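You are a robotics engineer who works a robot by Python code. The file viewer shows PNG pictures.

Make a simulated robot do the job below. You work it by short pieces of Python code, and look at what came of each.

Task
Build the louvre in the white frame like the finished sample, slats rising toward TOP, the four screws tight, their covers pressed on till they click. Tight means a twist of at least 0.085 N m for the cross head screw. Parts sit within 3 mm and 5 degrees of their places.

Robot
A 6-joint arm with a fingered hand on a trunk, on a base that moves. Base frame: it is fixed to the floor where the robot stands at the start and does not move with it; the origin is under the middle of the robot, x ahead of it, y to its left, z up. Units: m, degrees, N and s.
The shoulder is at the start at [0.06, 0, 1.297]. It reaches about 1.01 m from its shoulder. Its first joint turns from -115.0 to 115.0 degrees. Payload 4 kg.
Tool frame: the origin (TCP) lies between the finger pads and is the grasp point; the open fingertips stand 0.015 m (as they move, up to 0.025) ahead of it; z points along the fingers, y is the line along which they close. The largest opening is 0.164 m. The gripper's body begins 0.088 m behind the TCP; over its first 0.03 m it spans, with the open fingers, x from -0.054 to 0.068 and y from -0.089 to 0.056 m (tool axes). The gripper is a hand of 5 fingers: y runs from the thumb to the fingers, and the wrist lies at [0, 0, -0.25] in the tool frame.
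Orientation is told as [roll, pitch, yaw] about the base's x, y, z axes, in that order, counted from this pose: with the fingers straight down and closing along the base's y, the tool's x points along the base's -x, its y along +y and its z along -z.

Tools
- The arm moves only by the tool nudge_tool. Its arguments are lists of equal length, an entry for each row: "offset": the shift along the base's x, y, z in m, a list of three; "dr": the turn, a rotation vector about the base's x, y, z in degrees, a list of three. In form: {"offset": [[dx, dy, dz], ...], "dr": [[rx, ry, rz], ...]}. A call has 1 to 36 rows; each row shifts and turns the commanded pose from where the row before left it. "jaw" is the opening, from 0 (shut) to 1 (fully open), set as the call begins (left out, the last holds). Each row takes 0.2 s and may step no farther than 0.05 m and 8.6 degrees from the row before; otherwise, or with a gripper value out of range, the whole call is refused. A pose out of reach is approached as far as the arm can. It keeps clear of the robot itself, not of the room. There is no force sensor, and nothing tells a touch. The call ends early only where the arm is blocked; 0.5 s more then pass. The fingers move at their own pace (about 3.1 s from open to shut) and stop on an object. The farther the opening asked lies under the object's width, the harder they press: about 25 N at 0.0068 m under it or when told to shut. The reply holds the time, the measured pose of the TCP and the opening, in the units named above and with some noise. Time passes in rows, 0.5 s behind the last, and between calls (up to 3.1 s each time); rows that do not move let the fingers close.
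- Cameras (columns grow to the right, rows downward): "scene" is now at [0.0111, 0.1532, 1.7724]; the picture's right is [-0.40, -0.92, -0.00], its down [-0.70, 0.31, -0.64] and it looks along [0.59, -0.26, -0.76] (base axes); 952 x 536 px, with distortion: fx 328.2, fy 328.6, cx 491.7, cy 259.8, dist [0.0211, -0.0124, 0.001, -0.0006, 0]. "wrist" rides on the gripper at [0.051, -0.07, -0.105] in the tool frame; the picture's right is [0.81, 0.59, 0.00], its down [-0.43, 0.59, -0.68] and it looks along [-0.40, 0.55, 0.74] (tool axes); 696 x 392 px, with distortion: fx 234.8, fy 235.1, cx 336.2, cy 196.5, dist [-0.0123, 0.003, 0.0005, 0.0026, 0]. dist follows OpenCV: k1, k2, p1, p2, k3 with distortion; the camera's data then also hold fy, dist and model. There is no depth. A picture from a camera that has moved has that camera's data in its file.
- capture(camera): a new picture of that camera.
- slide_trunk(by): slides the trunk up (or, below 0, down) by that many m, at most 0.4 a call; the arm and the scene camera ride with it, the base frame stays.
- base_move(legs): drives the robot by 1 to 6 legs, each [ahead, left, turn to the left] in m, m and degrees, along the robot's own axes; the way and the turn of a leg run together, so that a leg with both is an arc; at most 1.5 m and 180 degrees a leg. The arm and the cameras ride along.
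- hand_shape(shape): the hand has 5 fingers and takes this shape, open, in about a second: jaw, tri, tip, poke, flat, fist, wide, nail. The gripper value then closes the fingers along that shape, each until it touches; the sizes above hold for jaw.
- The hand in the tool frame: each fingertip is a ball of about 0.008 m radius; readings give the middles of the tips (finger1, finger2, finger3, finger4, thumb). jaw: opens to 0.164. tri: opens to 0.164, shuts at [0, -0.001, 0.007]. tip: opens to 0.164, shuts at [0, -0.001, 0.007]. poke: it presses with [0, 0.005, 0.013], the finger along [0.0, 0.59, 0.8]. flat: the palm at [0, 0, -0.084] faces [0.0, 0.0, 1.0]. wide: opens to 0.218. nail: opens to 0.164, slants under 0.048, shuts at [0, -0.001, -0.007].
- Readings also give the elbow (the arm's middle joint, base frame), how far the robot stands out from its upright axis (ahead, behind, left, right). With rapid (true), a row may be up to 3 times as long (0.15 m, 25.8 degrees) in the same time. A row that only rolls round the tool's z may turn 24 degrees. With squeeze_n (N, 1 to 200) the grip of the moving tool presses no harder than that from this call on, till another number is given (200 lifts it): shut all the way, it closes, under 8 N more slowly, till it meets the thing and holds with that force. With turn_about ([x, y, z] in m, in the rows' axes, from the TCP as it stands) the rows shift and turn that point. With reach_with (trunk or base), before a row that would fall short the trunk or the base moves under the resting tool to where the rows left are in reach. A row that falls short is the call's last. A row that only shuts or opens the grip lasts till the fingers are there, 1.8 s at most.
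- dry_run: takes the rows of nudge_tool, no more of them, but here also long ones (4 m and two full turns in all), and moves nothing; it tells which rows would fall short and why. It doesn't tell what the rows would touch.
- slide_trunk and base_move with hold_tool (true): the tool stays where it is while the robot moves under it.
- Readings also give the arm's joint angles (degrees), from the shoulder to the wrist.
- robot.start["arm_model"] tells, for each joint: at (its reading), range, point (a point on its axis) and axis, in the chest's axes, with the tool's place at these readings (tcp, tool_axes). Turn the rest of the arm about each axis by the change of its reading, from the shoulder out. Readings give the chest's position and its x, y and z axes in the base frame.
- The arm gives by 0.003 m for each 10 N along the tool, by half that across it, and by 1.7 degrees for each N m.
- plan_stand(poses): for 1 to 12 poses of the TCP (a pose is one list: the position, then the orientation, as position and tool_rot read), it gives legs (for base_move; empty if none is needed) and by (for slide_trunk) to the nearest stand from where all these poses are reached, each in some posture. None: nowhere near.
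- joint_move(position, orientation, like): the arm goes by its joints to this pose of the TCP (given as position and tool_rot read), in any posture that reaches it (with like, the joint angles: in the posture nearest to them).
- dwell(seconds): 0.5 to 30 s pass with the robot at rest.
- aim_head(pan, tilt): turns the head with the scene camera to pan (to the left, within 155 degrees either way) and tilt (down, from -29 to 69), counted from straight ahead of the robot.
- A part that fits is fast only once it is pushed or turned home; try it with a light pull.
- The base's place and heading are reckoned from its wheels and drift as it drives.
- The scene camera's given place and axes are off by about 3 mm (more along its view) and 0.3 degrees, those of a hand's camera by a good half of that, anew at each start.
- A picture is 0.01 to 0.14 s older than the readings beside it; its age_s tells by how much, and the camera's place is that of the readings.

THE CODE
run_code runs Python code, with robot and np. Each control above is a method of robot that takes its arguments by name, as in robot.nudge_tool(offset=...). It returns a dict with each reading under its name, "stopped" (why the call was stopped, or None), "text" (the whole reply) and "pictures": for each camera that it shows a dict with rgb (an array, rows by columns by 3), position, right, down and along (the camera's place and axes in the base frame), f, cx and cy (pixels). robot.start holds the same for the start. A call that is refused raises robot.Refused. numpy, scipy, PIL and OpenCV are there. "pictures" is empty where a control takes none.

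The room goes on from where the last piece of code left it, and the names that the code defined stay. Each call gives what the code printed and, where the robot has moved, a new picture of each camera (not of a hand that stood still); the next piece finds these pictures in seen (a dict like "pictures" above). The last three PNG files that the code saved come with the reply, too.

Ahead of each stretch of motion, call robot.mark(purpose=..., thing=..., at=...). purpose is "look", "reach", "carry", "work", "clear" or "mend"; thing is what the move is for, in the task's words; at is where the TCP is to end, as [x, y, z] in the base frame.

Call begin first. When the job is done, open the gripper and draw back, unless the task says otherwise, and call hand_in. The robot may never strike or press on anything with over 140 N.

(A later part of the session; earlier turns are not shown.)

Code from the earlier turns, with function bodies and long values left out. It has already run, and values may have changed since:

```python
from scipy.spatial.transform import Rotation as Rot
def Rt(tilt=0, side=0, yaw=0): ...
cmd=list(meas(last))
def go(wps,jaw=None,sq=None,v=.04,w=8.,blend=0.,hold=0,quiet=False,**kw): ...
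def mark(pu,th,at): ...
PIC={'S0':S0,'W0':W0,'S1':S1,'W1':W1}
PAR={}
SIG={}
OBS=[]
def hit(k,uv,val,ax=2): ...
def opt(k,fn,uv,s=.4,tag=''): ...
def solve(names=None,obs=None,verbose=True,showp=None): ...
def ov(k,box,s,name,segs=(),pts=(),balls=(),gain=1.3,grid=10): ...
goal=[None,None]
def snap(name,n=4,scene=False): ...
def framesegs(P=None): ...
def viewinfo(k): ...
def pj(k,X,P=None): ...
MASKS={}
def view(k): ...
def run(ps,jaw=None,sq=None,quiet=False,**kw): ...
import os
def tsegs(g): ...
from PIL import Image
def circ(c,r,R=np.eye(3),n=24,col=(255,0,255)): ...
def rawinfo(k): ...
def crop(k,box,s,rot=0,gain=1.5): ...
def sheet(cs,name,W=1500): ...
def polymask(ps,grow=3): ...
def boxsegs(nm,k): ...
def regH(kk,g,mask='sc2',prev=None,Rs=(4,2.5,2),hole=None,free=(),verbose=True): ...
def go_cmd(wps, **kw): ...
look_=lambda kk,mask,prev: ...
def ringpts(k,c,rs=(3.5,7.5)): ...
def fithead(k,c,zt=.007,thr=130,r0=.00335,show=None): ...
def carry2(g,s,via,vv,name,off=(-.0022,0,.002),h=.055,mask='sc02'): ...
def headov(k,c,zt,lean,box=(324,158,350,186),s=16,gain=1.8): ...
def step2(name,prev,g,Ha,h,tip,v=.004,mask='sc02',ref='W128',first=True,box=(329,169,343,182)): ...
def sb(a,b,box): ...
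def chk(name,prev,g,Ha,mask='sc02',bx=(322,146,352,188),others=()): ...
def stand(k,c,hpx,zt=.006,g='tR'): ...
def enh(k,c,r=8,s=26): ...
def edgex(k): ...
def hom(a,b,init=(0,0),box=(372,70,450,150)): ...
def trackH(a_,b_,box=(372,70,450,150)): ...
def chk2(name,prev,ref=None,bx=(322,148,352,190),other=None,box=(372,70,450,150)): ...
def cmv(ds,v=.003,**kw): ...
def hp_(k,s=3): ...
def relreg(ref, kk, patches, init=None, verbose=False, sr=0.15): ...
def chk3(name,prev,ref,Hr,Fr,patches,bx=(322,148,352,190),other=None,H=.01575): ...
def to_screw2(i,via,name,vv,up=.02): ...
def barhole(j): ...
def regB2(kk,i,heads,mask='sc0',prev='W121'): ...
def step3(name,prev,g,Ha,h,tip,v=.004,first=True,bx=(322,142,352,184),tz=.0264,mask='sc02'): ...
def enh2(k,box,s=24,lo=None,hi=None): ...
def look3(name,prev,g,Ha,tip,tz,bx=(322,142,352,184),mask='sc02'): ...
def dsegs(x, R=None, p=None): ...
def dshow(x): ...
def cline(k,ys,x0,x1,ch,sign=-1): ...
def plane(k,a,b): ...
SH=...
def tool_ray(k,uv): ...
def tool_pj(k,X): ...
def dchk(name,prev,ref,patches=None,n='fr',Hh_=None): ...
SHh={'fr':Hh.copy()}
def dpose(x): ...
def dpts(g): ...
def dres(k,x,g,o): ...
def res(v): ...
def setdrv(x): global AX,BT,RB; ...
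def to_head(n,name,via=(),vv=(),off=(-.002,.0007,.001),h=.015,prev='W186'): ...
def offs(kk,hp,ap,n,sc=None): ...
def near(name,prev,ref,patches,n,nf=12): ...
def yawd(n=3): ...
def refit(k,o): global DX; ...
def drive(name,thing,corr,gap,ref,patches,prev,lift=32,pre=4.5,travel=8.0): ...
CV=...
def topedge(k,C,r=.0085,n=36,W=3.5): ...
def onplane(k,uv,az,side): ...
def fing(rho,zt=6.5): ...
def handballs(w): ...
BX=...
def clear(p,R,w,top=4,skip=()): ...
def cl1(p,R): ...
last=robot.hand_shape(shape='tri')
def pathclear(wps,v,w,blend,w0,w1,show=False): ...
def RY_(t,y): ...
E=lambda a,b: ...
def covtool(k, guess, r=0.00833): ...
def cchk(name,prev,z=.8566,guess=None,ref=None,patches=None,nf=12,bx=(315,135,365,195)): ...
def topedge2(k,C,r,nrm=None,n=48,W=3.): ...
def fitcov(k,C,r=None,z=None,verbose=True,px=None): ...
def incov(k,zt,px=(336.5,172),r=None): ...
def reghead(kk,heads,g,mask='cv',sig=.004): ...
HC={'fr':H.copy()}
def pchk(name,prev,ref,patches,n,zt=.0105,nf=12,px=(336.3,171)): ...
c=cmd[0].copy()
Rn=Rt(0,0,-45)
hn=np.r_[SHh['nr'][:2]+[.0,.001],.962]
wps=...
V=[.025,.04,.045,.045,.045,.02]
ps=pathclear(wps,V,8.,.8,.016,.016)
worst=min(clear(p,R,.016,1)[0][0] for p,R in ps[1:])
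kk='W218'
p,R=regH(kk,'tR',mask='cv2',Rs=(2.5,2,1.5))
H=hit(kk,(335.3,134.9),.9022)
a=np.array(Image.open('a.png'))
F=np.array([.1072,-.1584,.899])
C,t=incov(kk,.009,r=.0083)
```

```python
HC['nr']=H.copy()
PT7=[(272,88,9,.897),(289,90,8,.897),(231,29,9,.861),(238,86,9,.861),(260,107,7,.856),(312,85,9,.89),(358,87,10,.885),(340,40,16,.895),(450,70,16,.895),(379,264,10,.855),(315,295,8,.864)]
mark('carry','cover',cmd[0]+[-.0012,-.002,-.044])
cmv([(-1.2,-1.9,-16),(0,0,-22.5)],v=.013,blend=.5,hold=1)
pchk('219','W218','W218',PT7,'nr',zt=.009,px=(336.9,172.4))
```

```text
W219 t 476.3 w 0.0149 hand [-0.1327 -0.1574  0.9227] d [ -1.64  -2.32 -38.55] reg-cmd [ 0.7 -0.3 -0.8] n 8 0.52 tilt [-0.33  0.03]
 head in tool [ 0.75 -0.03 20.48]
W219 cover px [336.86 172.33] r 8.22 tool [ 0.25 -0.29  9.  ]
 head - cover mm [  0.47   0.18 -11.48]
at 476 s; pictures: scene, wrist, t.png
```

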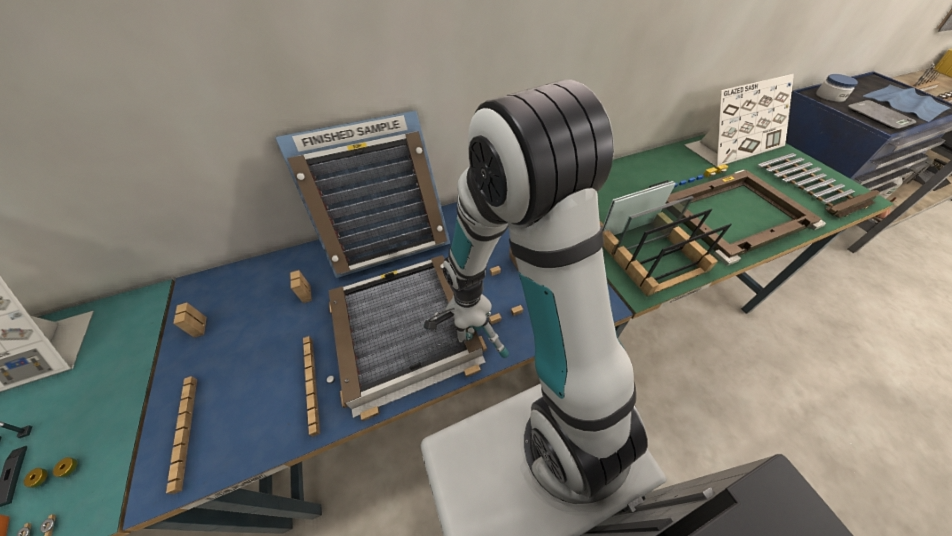

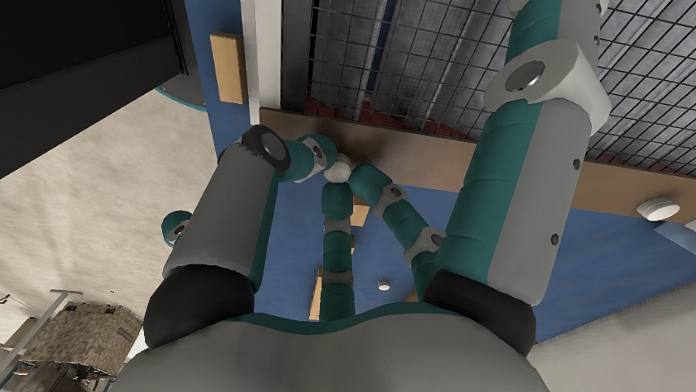

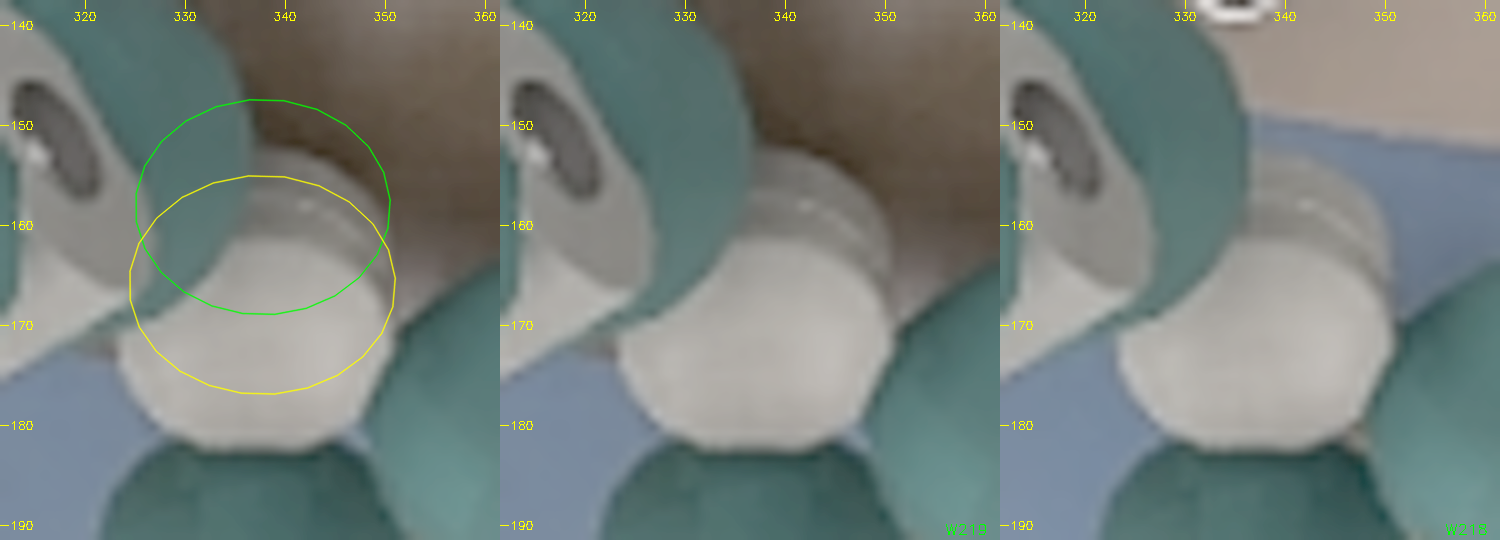

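```python
def press(name,prev,ref,patches,n,corr,dseat,thing='cover'):
    # dseat: mm from here to the seated height
    cmv([(corr[0],corr[1],-1),(0,0,-(dseat-1.8))],v=.002)
    pchk(name+'a',prev,ref,patches,n,zt=.009,nf=4,px=(336.9,172.4));a=np.array(Image.open('t.png'))[:,:500]
    mark('work',thing,cmd[0]+[0,0,-.0105])
    c=cmd[0].copy();ps=[(c+np.array([0,0,-z])*1e-3,cmd[1].copy()) for z in(1,2.5,4.5,7,9,10.3,10.3,10.3)];goal[0]=goal[0]+(ps[-1][0]-c)
    run(ps,jaw=.008/.164,sq=15,quiet=True);print(last['fingertips'])
    pchk(name+'b','W'+name+'a',ref,patches,n,zt=.006,nf=3,px=(336.9,175));b=np.array(Image.open('t.png'))[:,:500]
    c=cmd[0].copy();ps=[(c+np.array([0,0,z])*1e-3,cmd[1].copy()) for z in(3,6,7.5,8.5,9.5,10.5,11.5,12.5)];goal[0]=goal[0]+(ps[-1][0]-c)
    run(ps,sq=2,quiet=True);print(last['fingertips'])
    pchk(name+'c','W'+name+'a',ref,patches,n,zt=.011,nf=6,px=(336.9,170));c_=np.array(Image.open('t.png'))[:,:500]
    sheet([a,b,c_],'t.png',1500)
press('220','W219','W218',PT7,'nr',(.3,.1),6.0)
```

```text
W220a t 477.4 w 0.0149 hand [-0.1317 -0.1568  0.9178] d [ 0.92  0.56 -4.85] reg-cmd [ 1.4  0.2 -0.5] n 7 0.53 tilt [-0.2  -0.17]
 head in tool [-0.3  -0.37 15.64]
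W220a cover px [336.24 172.8 ] r 8.32 tool [-0.26 -0.22  9.  ]
 head - cover mm [-0.16  0.06 -6.64]
[[0.0905, -0.0301, 0.0051], [0.0076, 0.0111, 0.0045], [-0.008, 0.0107, 0.0048], [-0.097, -0.0315, 0.0014], [-0.0005, -0.0128, 0.0053]]
W220b t 479.0 w 0.0159 hand [-0.1322 -0.1562  0.9169] d [-0.42  0.65 -0.98] reg-cmd [0.9 0.8 8.9] n 7 0.77 tilt [ 0.33 -0.51]
 head in tool [-0.5   0.23 14.66]
W220b cover px [336.34 174.8 ] r 8.27 tool [ 0.26 -0.82  5.99]
 head - cover mm [ 0.25 -1.36 -8.65]
[[0.1083, -0.0357, -0.0066], [0.0094, 0.0122, 0.0059], [-0.0093, 0.013, 0.0065], [-0.1047, -0.0343, -0.0048], [0.0002, -0.0154, 0.006]]
W220c t 481.1 w 0.0144 hand [-0.1316 -0.1564  0.9191] d [0.17 0.37 1.3 ] reg-cmd [ 1.5  0.6 -1.4] n 8 0.36 tilt [-0.3  -0.14]
 head in tool [-0.66 -0.2  16.94]
W220c cover px [336.13 173.19] r 8.43 tool [-1.39  1.21 11.01]
 head - cover mm [-0.51  1.5  -5.94]
at 481 s; pictures: scene, wrist, t.png
```

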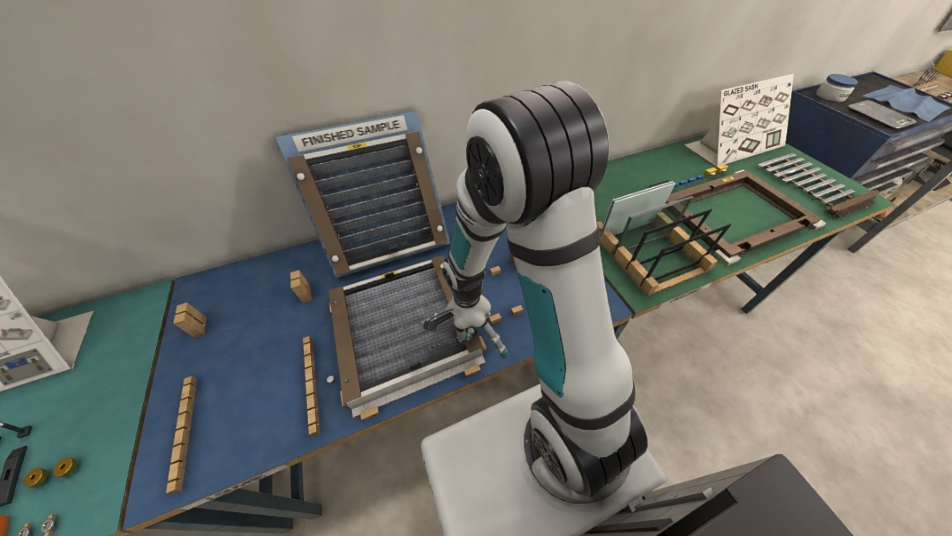

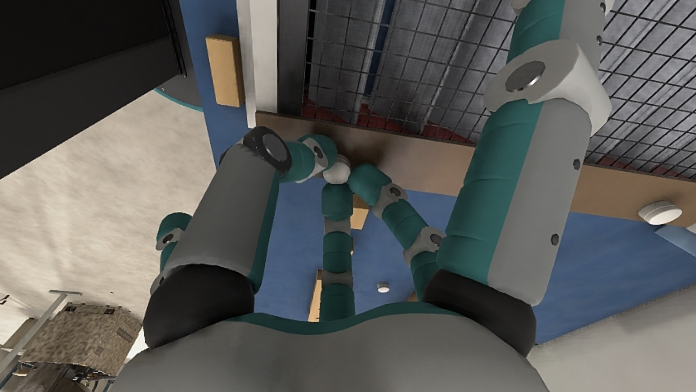

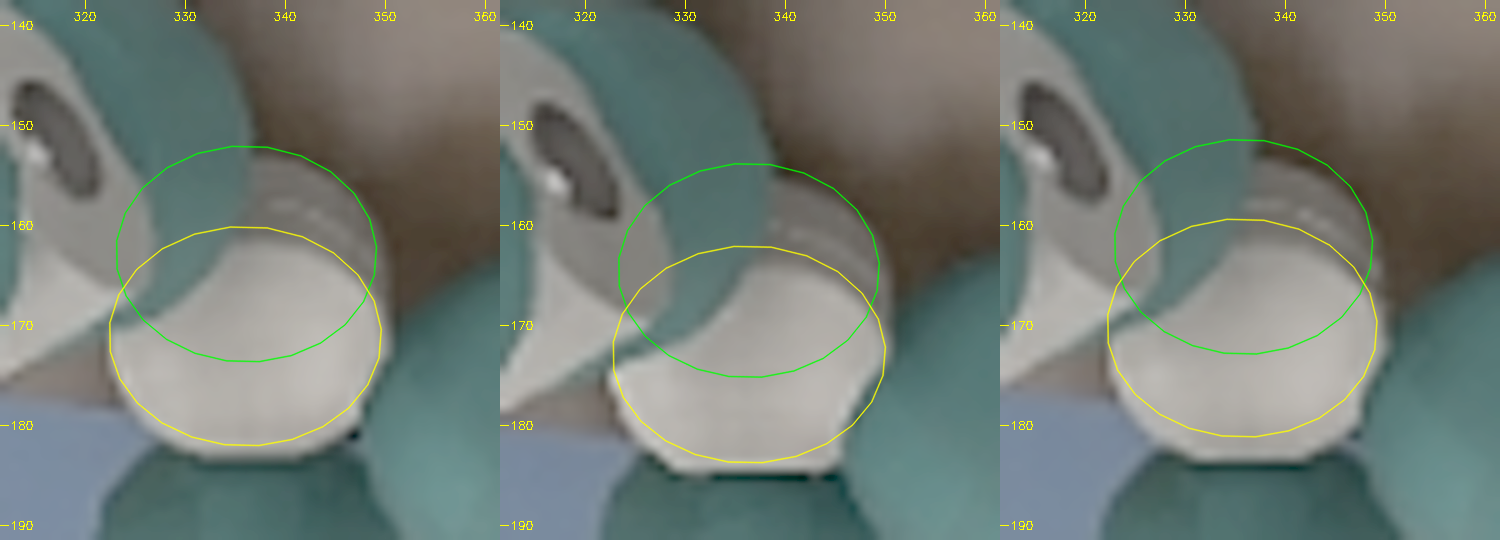

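```python
for k in('W207','W208','W209','W210','W211','W212','W218','W219','W220a','W220b','W220c'):
    print(k,'cmd',round(PIC[k]['cmd'][0][2],4),'raw',round(rawinfo(k)[0][2],4),'reg',round(viewinfo(k)[0][2],4))
sav={k:PAR['v'+k].copy() for k in('W219','W220a','W220b','W220c')}
print(relreg('W218','W220b',PT7,init='W220b',verbose=True)[0])
for k in('W219','W220a','W220b','W220c'):
    p,R=regH(k,'tR',mask='cv2',Rs=(2,1.5),verbose=False);print(k,p,np.round(np.degrees(R[:2,2]),2),np.round(R.T@(HC['nr']-p)*1e3,2))
sheet([crop(k,(190,20,420,215),3.2,gain=1.6) for k in('W220a','W220b')],'a.png',1480)
```

```text
W207 cmd 0.925 raw 0.9253 reg 0.9237
W208 cmd 0.92 raw 0.9198 reg 0.9184
W209 cmd 0.9125 raw 0.9151 reg 0.9144
W210 cmd 0.928 raw 0.927 reg 0.9259
W211 cmd 0.9188 raw 0.919 reg 0.9172
W212 cmd 0.9208 raw 0.9202 reg 0.9192
W218 cmd 0.962 raw 0.962 reg 0.9612
W219 cmd 0.9235 raw 0.9228 reg 0.9227
W220a cmd 0.9183 raw 0.9189 reg 0.9178
W220b cmd 0.908 raw 0.9155 reg 0.9169
W220c cmd 0.9205 raw 0.9191 reg 0.9191
W220b 7 [(272, 88, 0.87, [-0.33000001311302185, 0.10999999940395355]), (289, 90, 0.94, [0.23999999463558197, 0.27000001072883606]), (231, 29, 0.97, [0.03999999910593033, 0.15000000596046448]), (238, 86, 0.99, [-0.12999999523162842, 0.4000000059604645]), (260, 107, 0.74, [0.28999999165534973, -0.7799999713897705]), (340, 40, 0.84, [0.07999999821186066, -0.36000001430511475]), (315, 295, 0.74, [-0.3100000023841858, -0.07000000029802322])]
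[-0.1323 -0.1562  0.9169]
W219 [-0.1325 -0.1572  0.9231] [-0.46  0.03] [ 0.55 -0.04 20.87]
W220a [-0.1314 -0.157   0.9177] [-0.28 -0.12] [-0.37 -0.71 15.46]
W220b [-0.1319 -0.157   0.9147] [ 0.05 -0.4 ] [-0.1  -0.45 12.47]
W220c [-0.1313 -0.1565  0.9192] [-0.34 -0.09] [-0.82 -0.41 16.99]
at 481 s; pictures: a.png
```

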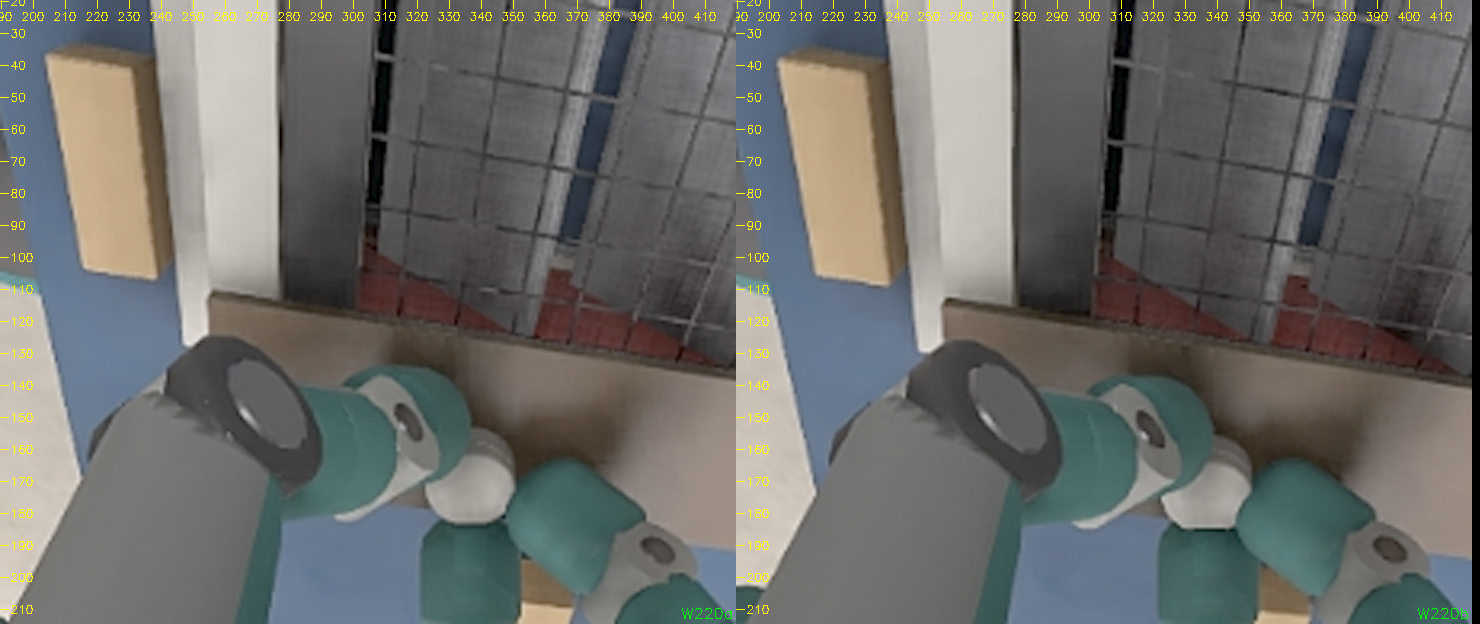

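```python
PT8=[(256,112,8,.897),(278,114,7,.897),(205,36,9,.861),(216,104,9,.861),(238,106,7,.861),(238,36,7,.861),(302,112,7,.895),(384,287,8,.855),(660,212,14,.904)]
def pchk2(name,prev,n,g,zt=None,nf=8,mask='cv2',px=None):
    kk='W'+name;snap(name,nf);view(kk);p,R=regH(kk,g,mask=mask,prev=prev,Rs=(3,2,1.5),verbose=False);H=HC[n]
    seat=pj(kk,np.r_[H[:2],.9077])[0];zt=zt or .009
    C,r=fitcov(kk,p,z=p[2]-zt,px=px or (336.6,172.5),r=.0083,verbose=False);c=pj(kk,C)[0];up=(c[1]-seat[1])/(pj(kk,np.r_[H[:2],.9087])[0][1]-seat[1])
    print(kk,'t',last['clock'],'w',last['gripper_width'],'hand',np.round(p,4),'reg-cmd',np.round((p-cmd[0])*1e3,1),'raw-cmd z',round((rawinfo(kk)[0]-cmd[0])[2]*1e3,1),'head in tool',np.round(R.T@(H-p)*1e3,2),'cover px',np.round(c,2),'seated px',np.round(seat,2),'=> mm up',round(up,1))
    b=np.r_[H[:2],.899];bx=(312,138,362,192)
    ov(kk,bx,10,'a.png',segs=circ(b,.0083,col=(0,255,0))+circ(b+[0,0,.0087],.0083,col=(255,255,0)),gain=2);a=np.array(Image.open('a.png'));os.remove('a.png');return a
mark('mend','cover',cmd[0]+[0,0,.012])
cmv([(0,0,12)],v=.004)
a=pchk2('221','W220c','nr','tR');sheet([a,crop('W221',(312,138,362,192),10,gain=2)],'t.png',1000)
```

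```text
W221 t 482.2 w 0.0144 hand [-0.1318 -0.1565  0.9323] reg-cmd [ 1.3  0.5 -0.2] raw-cmd z -0.7 head in tool [-0.37 -0.06 30.12] cover px [336.48 173.03] seated px [336.25 158.62] => mm up 16.7
at 482 s; pictures: scene, wrist, t.png
```

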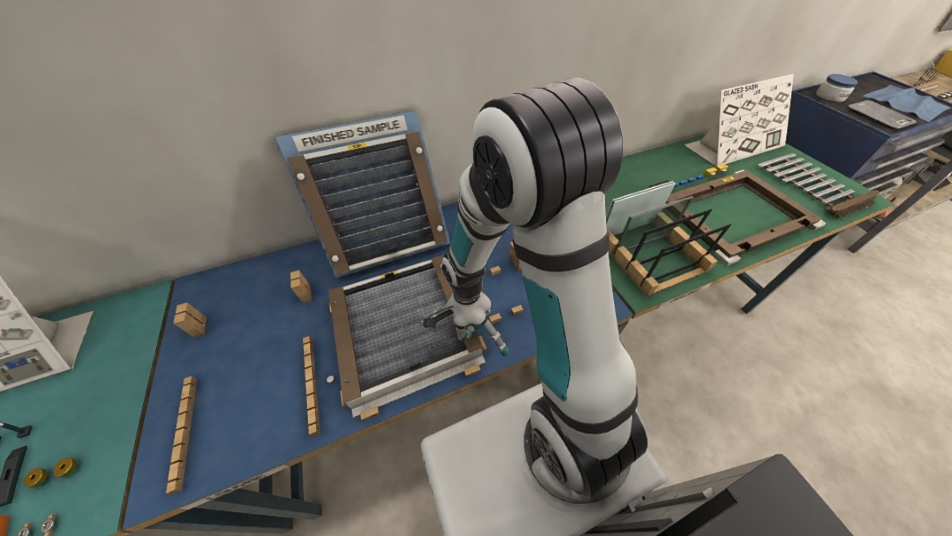

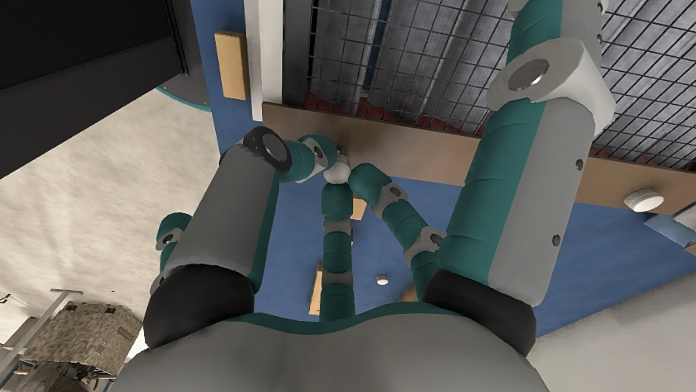

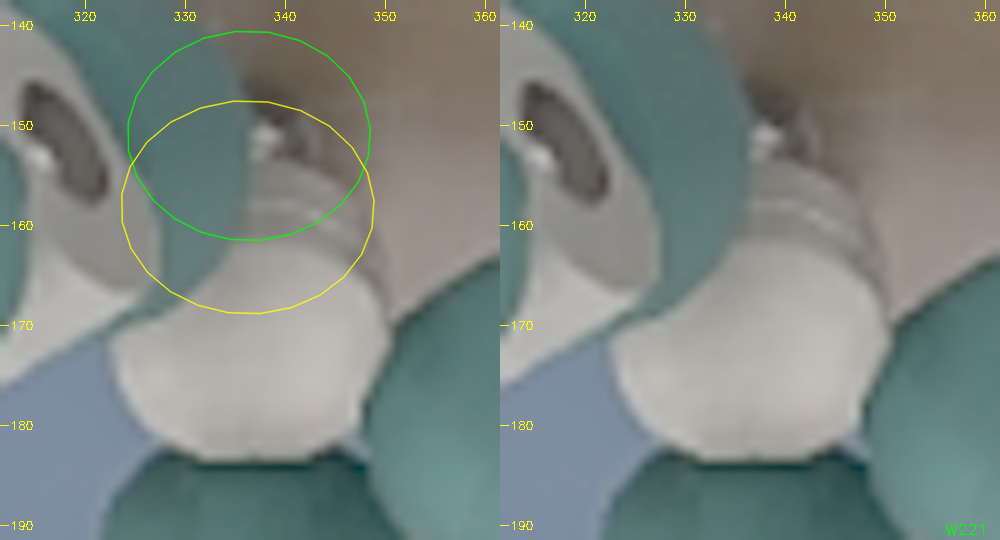

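```python
def seq(zs,xy=(0,0),**kw):
    c=cmd[0].copy();ps=[(c+np.array([xy[0],xy[1],z])*1e-3,cmd[1].copy()) for z in zs];goal[0]=goal[0]+(ps[-1][0]-c);run(ps,quiet=True,**kw)
mark('work','cover',cmd[0]+[0,0,-.0158])
seq([-3,-8,-11.5,-14,-15.8],xy=(-.1,0))
a=pchk2('222','W220a','nr','tR',nf=4)
seq([0,1.5,5,9],jaw=.020/.164,sq=10);print(last['gripper_width'])
seq([0,0],jaw=.004/.164,sq=25);print(last['gripper_width'],last['fingertips'])
b=pchk2('223','W220a','nr','tR',zt=.0175,px=(336.5,164),nf=4)
seq([-1.5,-3.5,-6,-8.5,-10.5,-10.5]);print(last['gripper_width'],last['fingertips'])
c=pchk2('224','W220a','nr','tR',zt=.014,px=(336.5,167),nf=3)
sheet([a,b,c],'t.png',1500)
```

```text
W222 t 483.4 w 0.0145 hand [-0.1317 -0.1566  0.9168] reg-cmd [1.5 0.4 0.1] raw-cmd z 1.3 head in tool [-0.48 -0.29 14.6 ] cover px [336.39 174.16] seated px [335.82 172.8 ] => mm up 1.4
0.0206
0.0071 [[0.1075, -0.0351, -0.0071], [0.0071, 0.0066, 0.0063], [-0.0065, 0.0064, 0.0051], [-0.1075, -0.0346, -0.0074], [0.0, -0.0054, 0.0038]]
W223 t 487.0 w 0.0071 hand [-0.1311 -0.157   0.9251] reg-cmd [ 2.1  0.  -0.6] raw-cmd z -0.6 head in tool [-0.54 -0.89 22.92] cover px [334.88 161.13] seated px [335.24 164.26] => mm up -3.4
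0.0064 [[0.0925, -0.0298, 0.0036], [0.007, 0.0071, 0.0067], [-0.0065, 0.0064, 0.0051], [-0.0939, -0.0305, 0.0025], [0.0003, -0.0031, 0.002]]
W224 t 488.8 w 0.0064 hand [-0.1308 -0.1572  0.9229] reg-cmd [ 2.4 -0.2  7.7] raw-cmd z 8.4 head in tool [-0.77 -1.29 20.71] cover px [334.15 162.79] seated px [334.6  166.04] => mm up -3.4
at 489 s; pictures: scene, wrist, t.png
```

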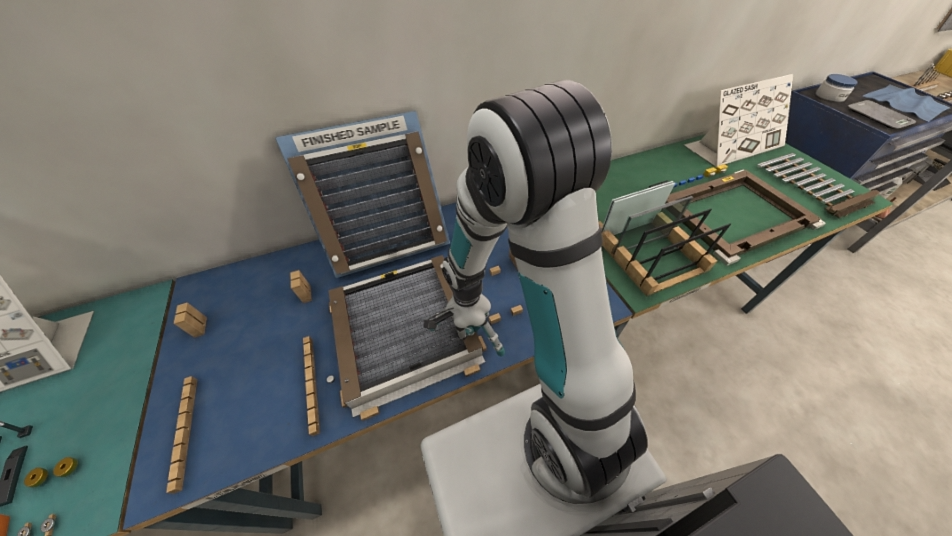

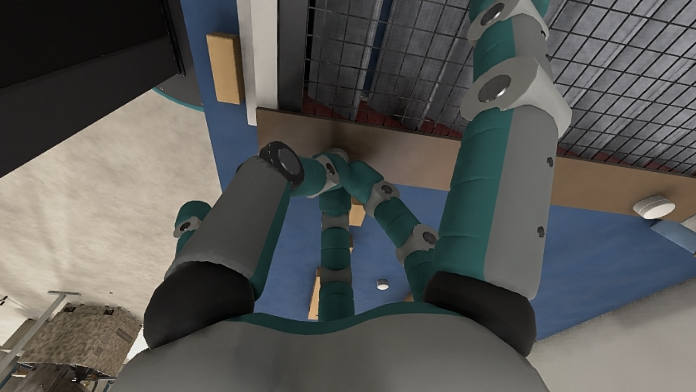

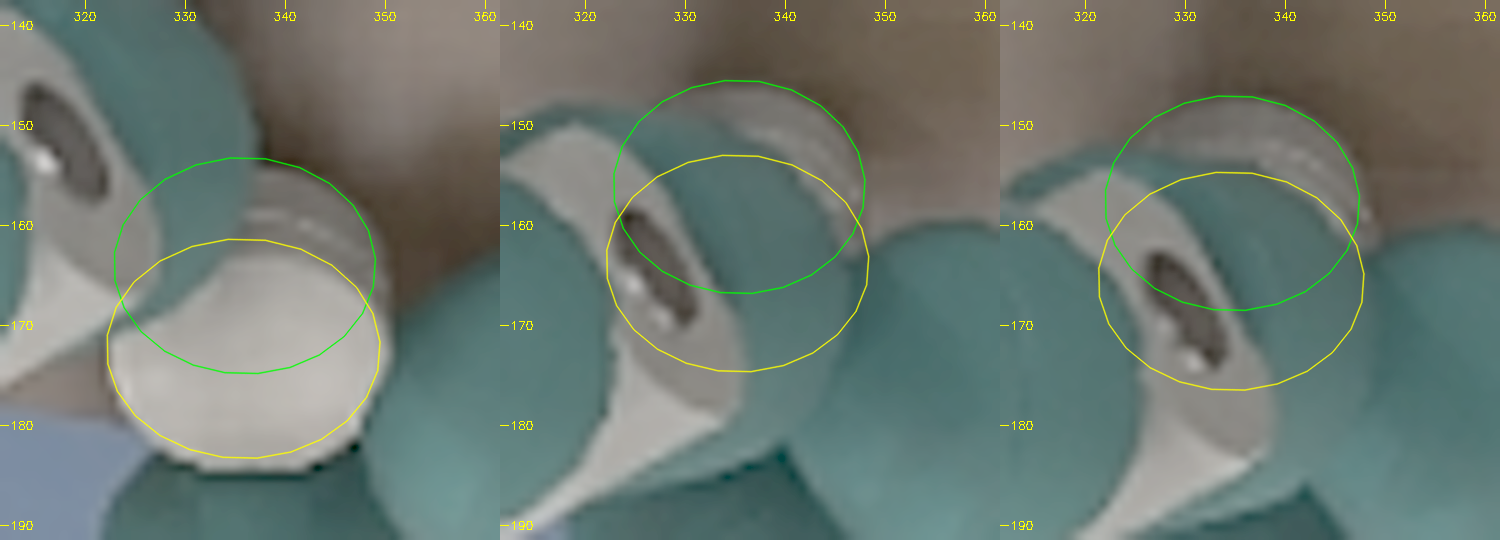

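```python
seq([5,10.5],xy=(-.3,.3))
seq([0,0,-1,-4,-7,-9.3],xy=(-.4,.3),jaw=.021/.164,sq=10);print(last['gripper_width'])
seq([0,0],jaw=.013/.164,sq=2);print(last['gripper_width'],last['fingertips'])
a=pchk2('225','W220a','nr','tR',nf=4)
seq([1,2,3]);print(last['fingertips'])
b=pchk2('226','W220a','nr','tR',zt=.0115,px=(336.5,170.5),nf=6)
sheet([a,b],'t.png',1000)
```

```text
0.0211
0.0202 [[0.1098, -0.0363, -0.0087], [0.0109, 0.0147, 0.0068], [-0.0102, 0.0145, 0.0062], [-0.1113, -0.0361, -0.0096], [-0.0001, -0.0162, 0.0056]]
W225 t 493.0 w 0.0202 hand [-0.1324 -0.1569  0.916 ] reg-cmd [ 1.5 -0.5 -0.4] raw-cmd z 0.1 head in tool [ 0.2   0.02 13.84] cover px [337.19 174.  ] seated px [337.03 173.36] => mm up 0.6
[[0.1083, -0.035, -0.0062], [0.009, 0.0119, 0.0072], [-0.0093, 0.0132, 0.0059], [-0.1091, -0.0361, -0.007], [0.0001, -0.014, 0.0059]]
W226 t 494.1 w 0.0163 hand [-0.132  -0.1564  0.9183] reg-cmd [ 1.9 -0.  -1.1] raw-cmd z 0.2 head in tool [-0.42  0.11 16.1 ] cover px [336.53 172.31] seated px [336.3  171.69] => mm up 0.6
at 494 s; pictures: scene, wrist, t.png
```

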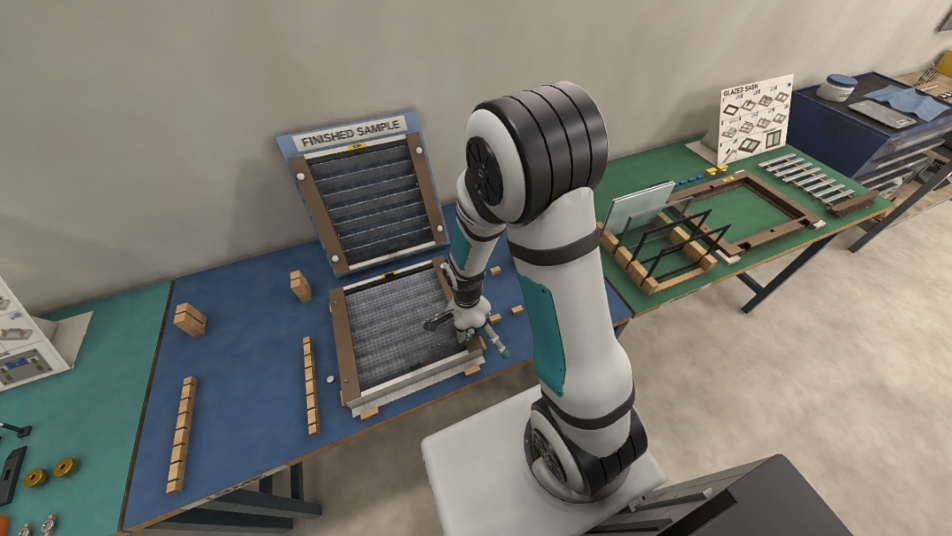

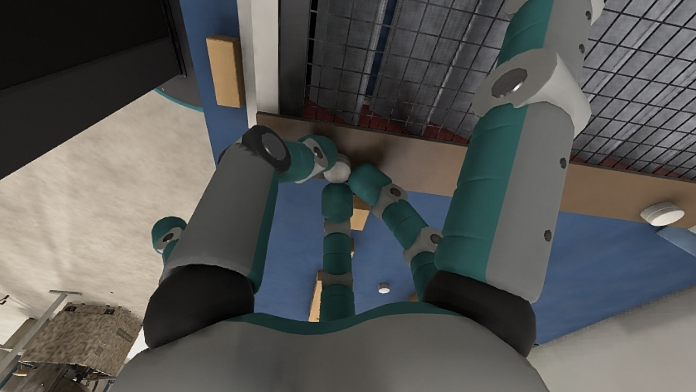

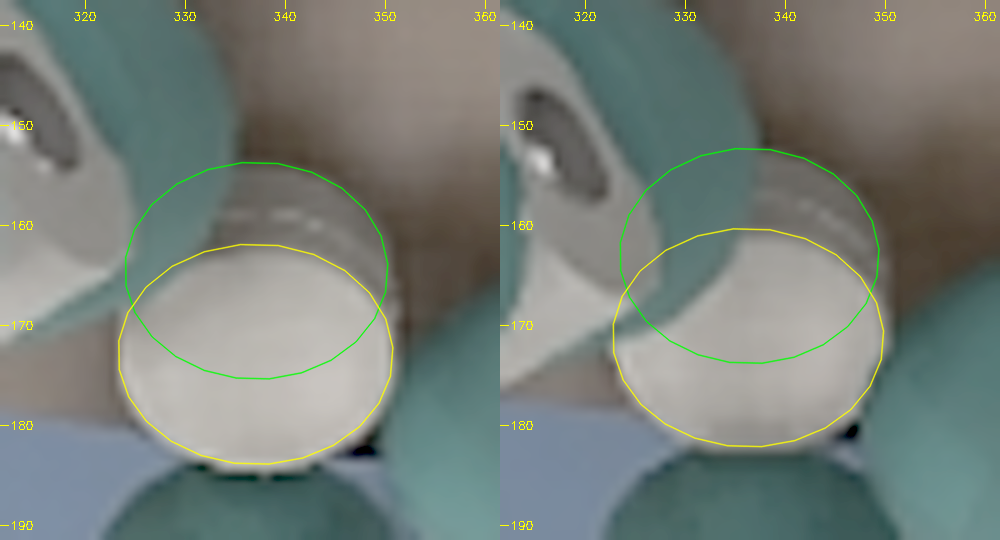

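```python
seq([0,1,2,3]);print(last['fingertips'])
a=pchk2('227','W220a','nr','tR',zt=.0135,px=(336.5,169),nf=6)
seq([2,4,6])
b=pchk2('228','W220a','nr','tR',zt=.0195,px=(336.5,163),nf=6)
sheet([a,b],'t.png',1000)
```

```text
[[0.108, -0.0357, -0.0073], [0.0088, 0.012, 0.006], [-0.009, 0.0127, 0.0062], [-0.1091, -0.0361, -0.007], [0.0001, -0.014, 0.0059]]
W227 t 495.2 w 0.0163 hand [-0.1319 -0.1569  0.9212] reg-cmd [ 2.  -0.5 -1.2] raw-cmd z -1.7 head in tool [-0.13 -0.29 18.96] cover px [337.04 169.17] seated px [336.32 168.26] => mm up 1.0
W228 t 496.3 w 0.0117 hand [-0.1325 -0.1567  0.9283] reg-cmd [ 1.4 -0.3 -0.1] raw-cmd z -0.3 head in tool [ 0.25  0.32 26.05] cover px [338.85 163.46] seated px [337.37 162.09] => mm up 1.5
at 496 s; pictures: scene, wrist, t.png
```

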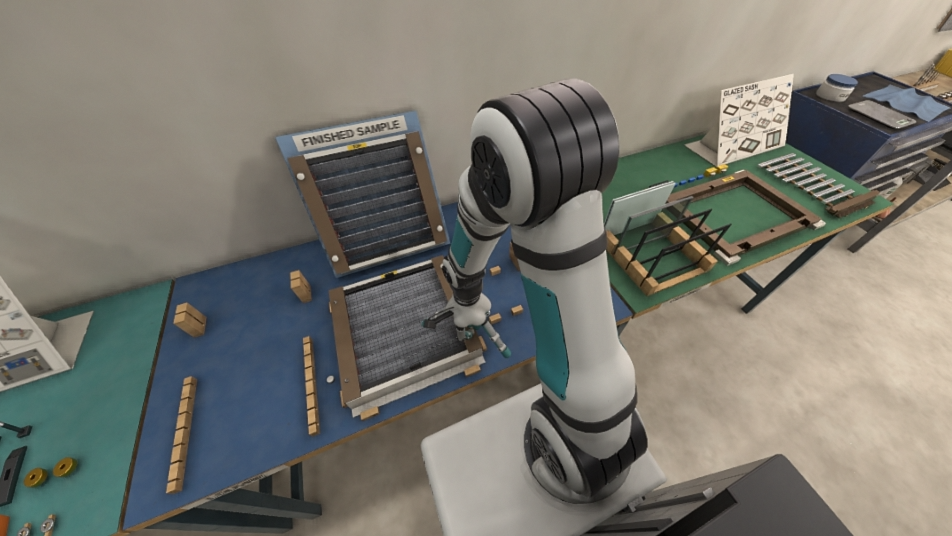

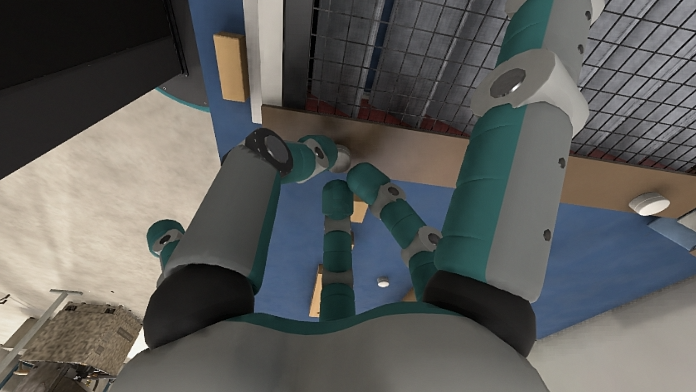

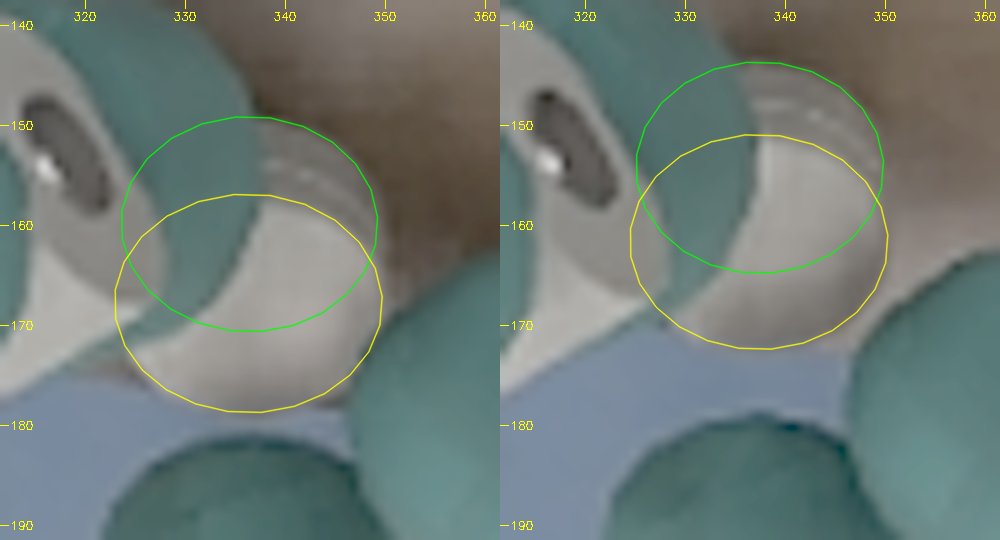

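```python
BX['slider']=(.046,-.441,.009,.009,.946,.965)
Ra=RY_(-2,0);ha=np.r_[CV['a'][0]-.0015,CV['a'][1]+.0003,.903]
wps=[(np.array([-.125,-.185,.965]),Rt(0,0,-38)),(np.array([-.05,-.36,.96]),RY_(-2,-6)),(ha+[-.006,.005,.025],Ra),(ha,Ra)]
V=[.025,.04,.03,.02]
ps=pathclear(wps,V,6.,.8,.012,.023);print(clear(np.r_[CV['a'][:2],.866],Ra,.023))
worst=min(clear(p,R,.023,1)[0][0] for p,R in ps[1:])
if worst>7:
    mark('reach','cover',np.r_[CV['a'][:2],.8665])
    go_cmd(wps,v=V,w=6.,blend=.8,jaw=.023/.164,sq=25,hold=1)
    snap('229',16,scene=True);view('W229');PAR['vW229'][:]=PAR['vW126']
    print(last['clock'],last['gripper_width'],cmd[0],viewinfo('W229')[0],rawinfo('W229')[0])
    ov('W229',(100,0,696,330),2.4,'w.png',segs=boxsegs('bD','W229')+boxsegs('bar','W229')+circ(CV['a'],.0083),grid=20,gain=1.5)
```

```text
12 rows; worst [(6.8, 'slider', 'f3', 11), (8.3, 'slider', 'f3', 10), (16.5, 'slider', 'f3', 9)]
every row is in reach
fingertips at the last pose, as now bent (base frame): [[0.582, -0.591, 0.909], [0.621, -0.696, 0.896], [0.62, -0.713, 0.896], [0.56, -0.811, 0.911], [0.594, -0.702, 0.895]]
[(5.5, 'block', 'f3'), (5.8, 'slider', 'palm'), (19.6, 'driver', 'palm'), (26.3, 'bA', 'f1')]
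at 496 s; pictures: scene, wrist
```

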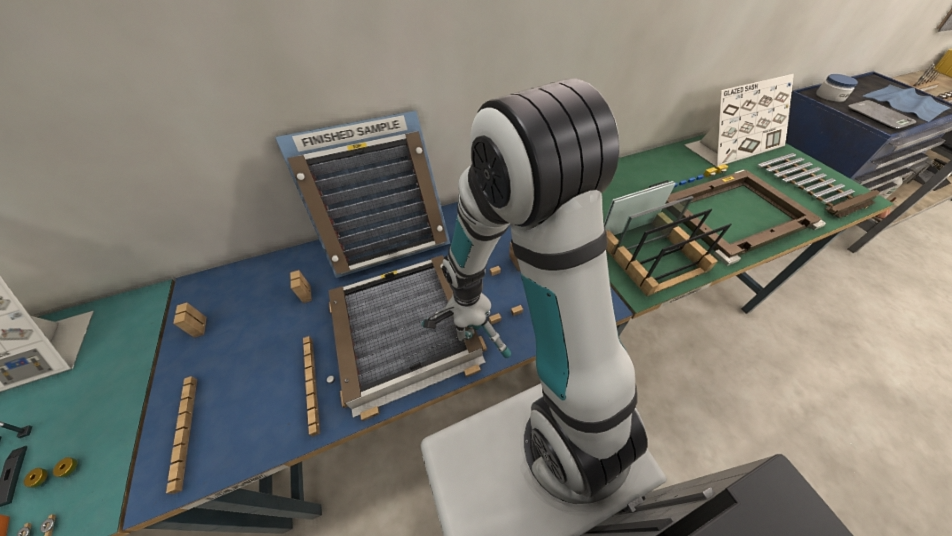

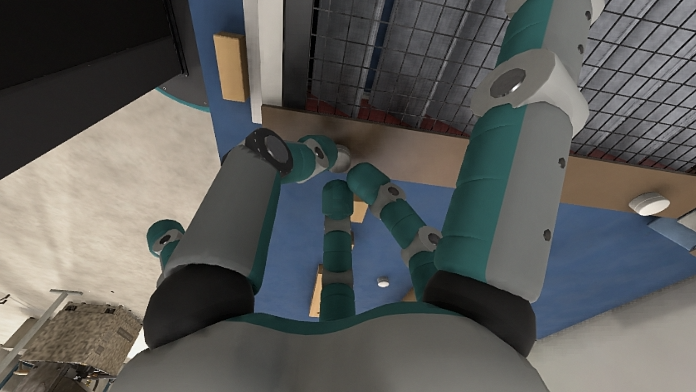

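```python
for z in(.948,.953,.958): print(z,hit('S199',(535.3,241),z))
print('collar/shaft',[hit('S199',(529.3,238),z) for z in(.948,.955)])
sheet([crop('S199',(518,228,546,252),24,gain=1.3)],'a.png',680)
BX['slider']=(.0465,-.441,.005,.005,.947,.959)
for t in(-2,-3,-4):
    for y in(-6,-3,0): print(t,y,clear(np.r_[CV['a'][:2],.866],RY_(t,y),.023,2),clear(np.r_[CV['a'][0]-.001,CV['a'][1],.903],RY_(t,y),.023,1))
```

```text
0.948 [ 0.0553 -0.4458  0.948 ]
0.953 [ 0.0514 -0.4431  0.953 ]
0.958 [ 0.0474 -0.4404  0.958 ]
collar/shaft [array([ 0.074 , -0.4347,  0.948 ]), array([ 0.0683, -0.431 ,  0.955 ])]
-2 -6 [(3.3, 'block', 'f2'), (13.0, 'slider', 'palm')] [(13.2, 'block', 'f2')]
-2 -3 [(5.4, 'block', 'f2'), (11.8, 'slider', 'palm')] [(12.4, 'slider', 'f3')]
-2 0 [(5.5, 'block', 'f3'), (10.9, 'slider', 'palm')] [(10.9, 'slider', 'f3')]
-3 -6 [(3.9, 'block', 'f2'), (14.5, 'slider', 'palm')] [(14.1, 'block', 'f2')]
-3 -3 [(6.0, 'block', 'f2'), (13.3, 'slider', 'palm')] [(13.2, 'slider', 'f3')]
-3 0 [(6.1, 'block', 'f3'), (12.3, 'slider', 'palm')] [(11.7, 'slider', 'f3')]
-4 -6 [(4.5, 'block', 'f2'), (16.0, 'slider', 'palm')] [(14.8, 'block', 'f2')]
-4 -3 [(6.6, 'block', 'f2'), (14.8, 'slider', 'palm')] [(13.8, 'slider', 'f3')]
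-4 0 [(6.8, 'block', 'f3'), (13.8, 'slider', 'palm')] [(12.3, 'slider', 'f3')]
at 496 s; pictures: a.png
```

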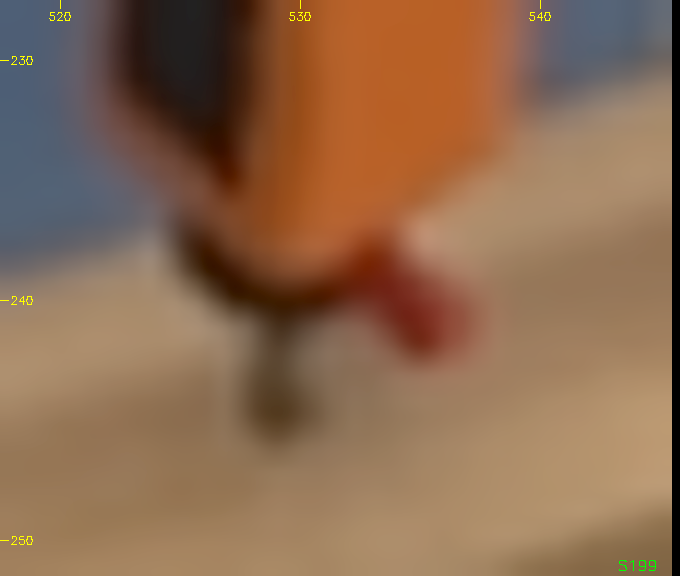

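```python
Ra=RY_(-2,-2);ha=np.r_[CV['a'][0]-.002,CV['a'][1]+.0005,.903]
wps=[(np.array([-.125,-.185,.965]),Rt(0,0,-38)),(np.array([-.05,-.36,.96]),RY_(-2,-6)),(ha+[-.007,.006,.025],Ra),(ha,Ra)]
ps=pathclear(wps,V,6.,.8,.012,.023)
mark('reach','cover',np.r_[CV['a'][:2],.8665])
go_cmd(wps,v=V,w=6.,blend=.8,jaw=.023/.164,sq=25,hold=1)
snap('229',16,scene=True);view('W229');PAR['vW229'][:]=PAR['vW126']
print(last['clock'],last['gripper_width'],cmd[0],viewinfo('W229')[0],rawinfo('W229')[0])
ov('W229',(100,0,696,330),2.4,'w.png',segs=boxsegs('bD','W229')+boxsegs('bar','W229')+circ(CV['a'],.0083),grid=20,gain=1.5)
C,r=fitcov('W229',CV['a']);p,R=viewinfo('W229');print(np.round((C-(p+R@[.0003,0,.009]))*1e3,2))
```

```text
12 rows; worst [(12.9, 'slider', 'f3', 11), (14.8, 'slider', 'f3', 10), (22.0, 'frame', 'f2', 0)]
every row is in reach
fingertips at the last pose, as now bent (base frame): [[0.586, -0.59, 0.909], [0.621, -0.696, 0.896], [0.619, -0.713, 0.896], [0.556, -0.81, 0.911], [0.594, -0.702, 0.895]]
499.7 0.0217 [-0.0206 -0.4041  0.903 ] [-0.0189 -0.4014  0.9029] [-0.0195 -0.4026  0.9021]
W229 centre [-0.0197 -0.4045  0.8566] r 8.35 n 27 rms 0.07 px [331.8 141.7]
[ -1.03  -3.36 -37.26]
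at 500 s; pictures: scene, wrist, w.png
```

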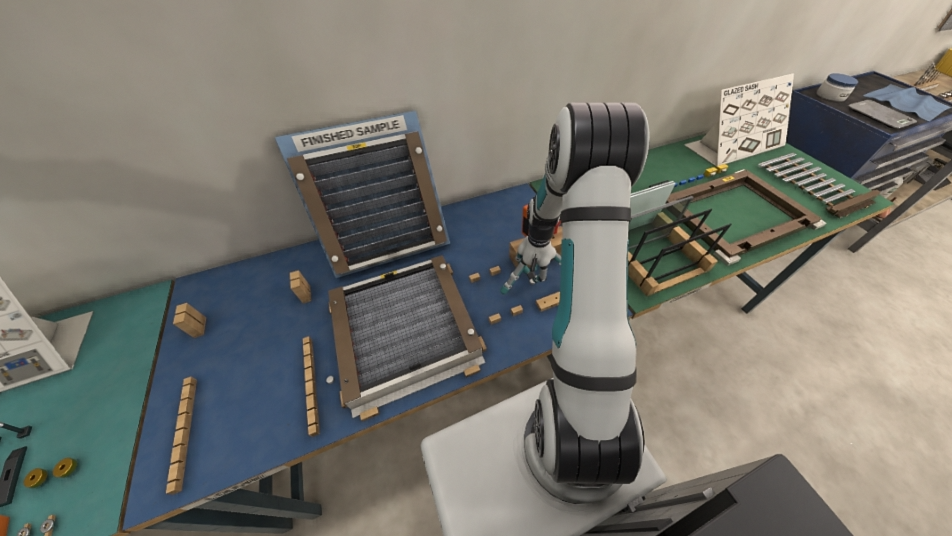

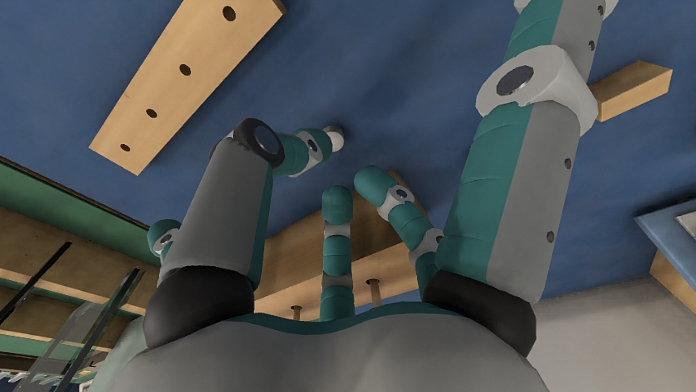

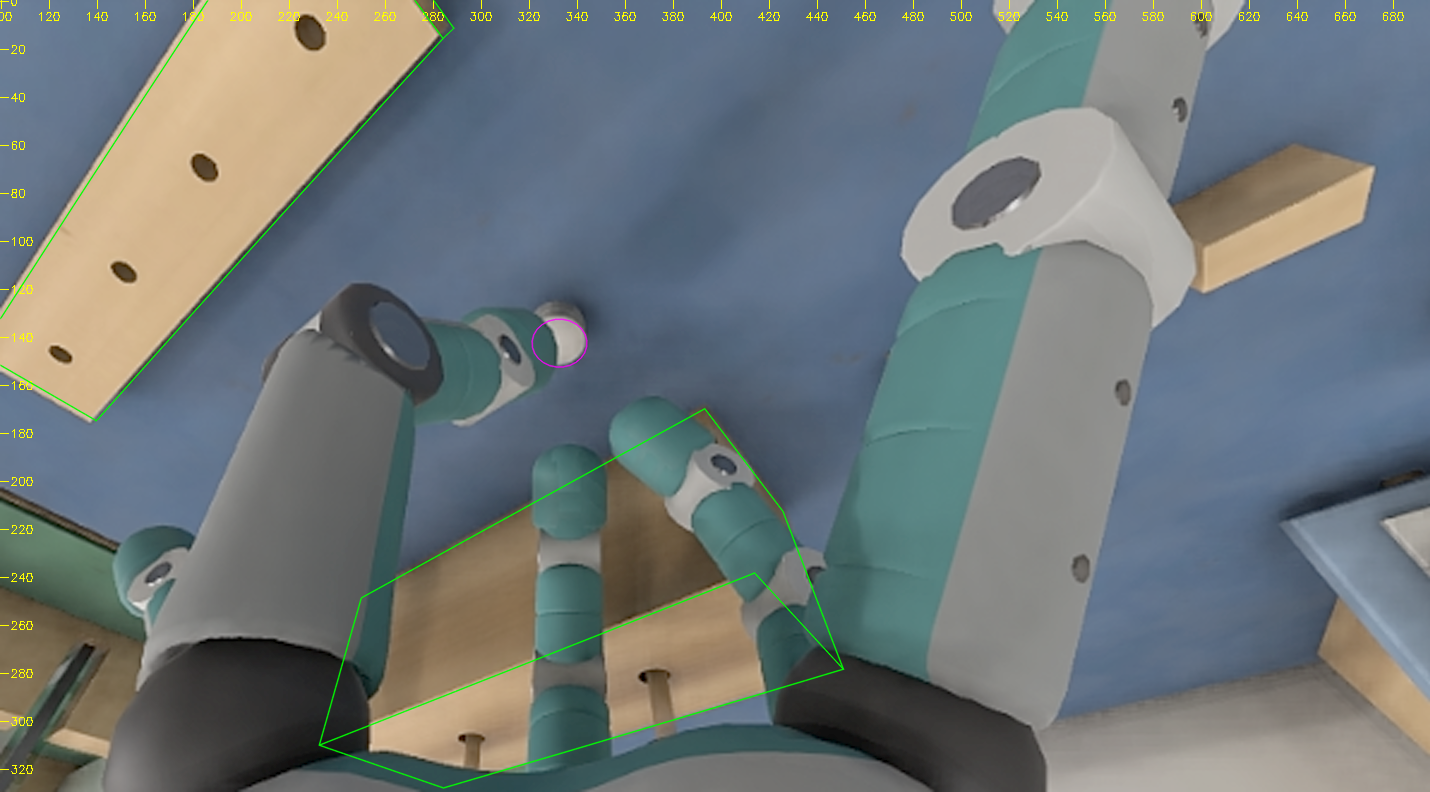

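```python
c=cmd[0].copy();Ra1=Rot.from_rotvec([0,0,-np.radians(.25)]).as_matrix()@RY_(-1.2,-2)
go([(c+[-.0008,-.003,-.014],Ra1),(c+[-.0008,-.003,-.037],Ra1)],v=.01,w=3,blend=.5,quiet=True);goal[0],goal[1]=cmd[0].copy(),RY_(-1.2,-2)
snap('230',10);view('W230');PAR['vW230'][:]=PAR['vW229'];print(last['clock'],last['gripper_width'],last['fingertips'],rawinfo('W230')[0],viewinfo('W230')[0],cmd[0]);C,t=incov('W230',.009)
p,R=viewinfo('W230');print(np.round((C-(p+R@[.0003,0,.009]))*1e3,2))
Image.fromarray(crop('W230',(310,140,370,200),11,gain=2)).save('a.png')
```

```text
501.1 0.0219 [[0.1118, -0.0361, -0.0104], [0.0111, 0.0156, 0.0068], [-0.0114, 0.016, 0.007], [-0.1111, -0.0357, -0.0091], [-0.0003, -0.0195, 0.0073]] [-0.0204 -0.4062  0.8673] [-0.0199 -0.4051  0.868 ] [-0.0214 -0.4071  0.866 ]
W230 cover px [339.51 170.87] r 8.32 tool [ 2.18 -0.24  9.  ]
[-0.18  1.88 -0.  ]
at 501 s; pictures: scene, wrist, a.png
```

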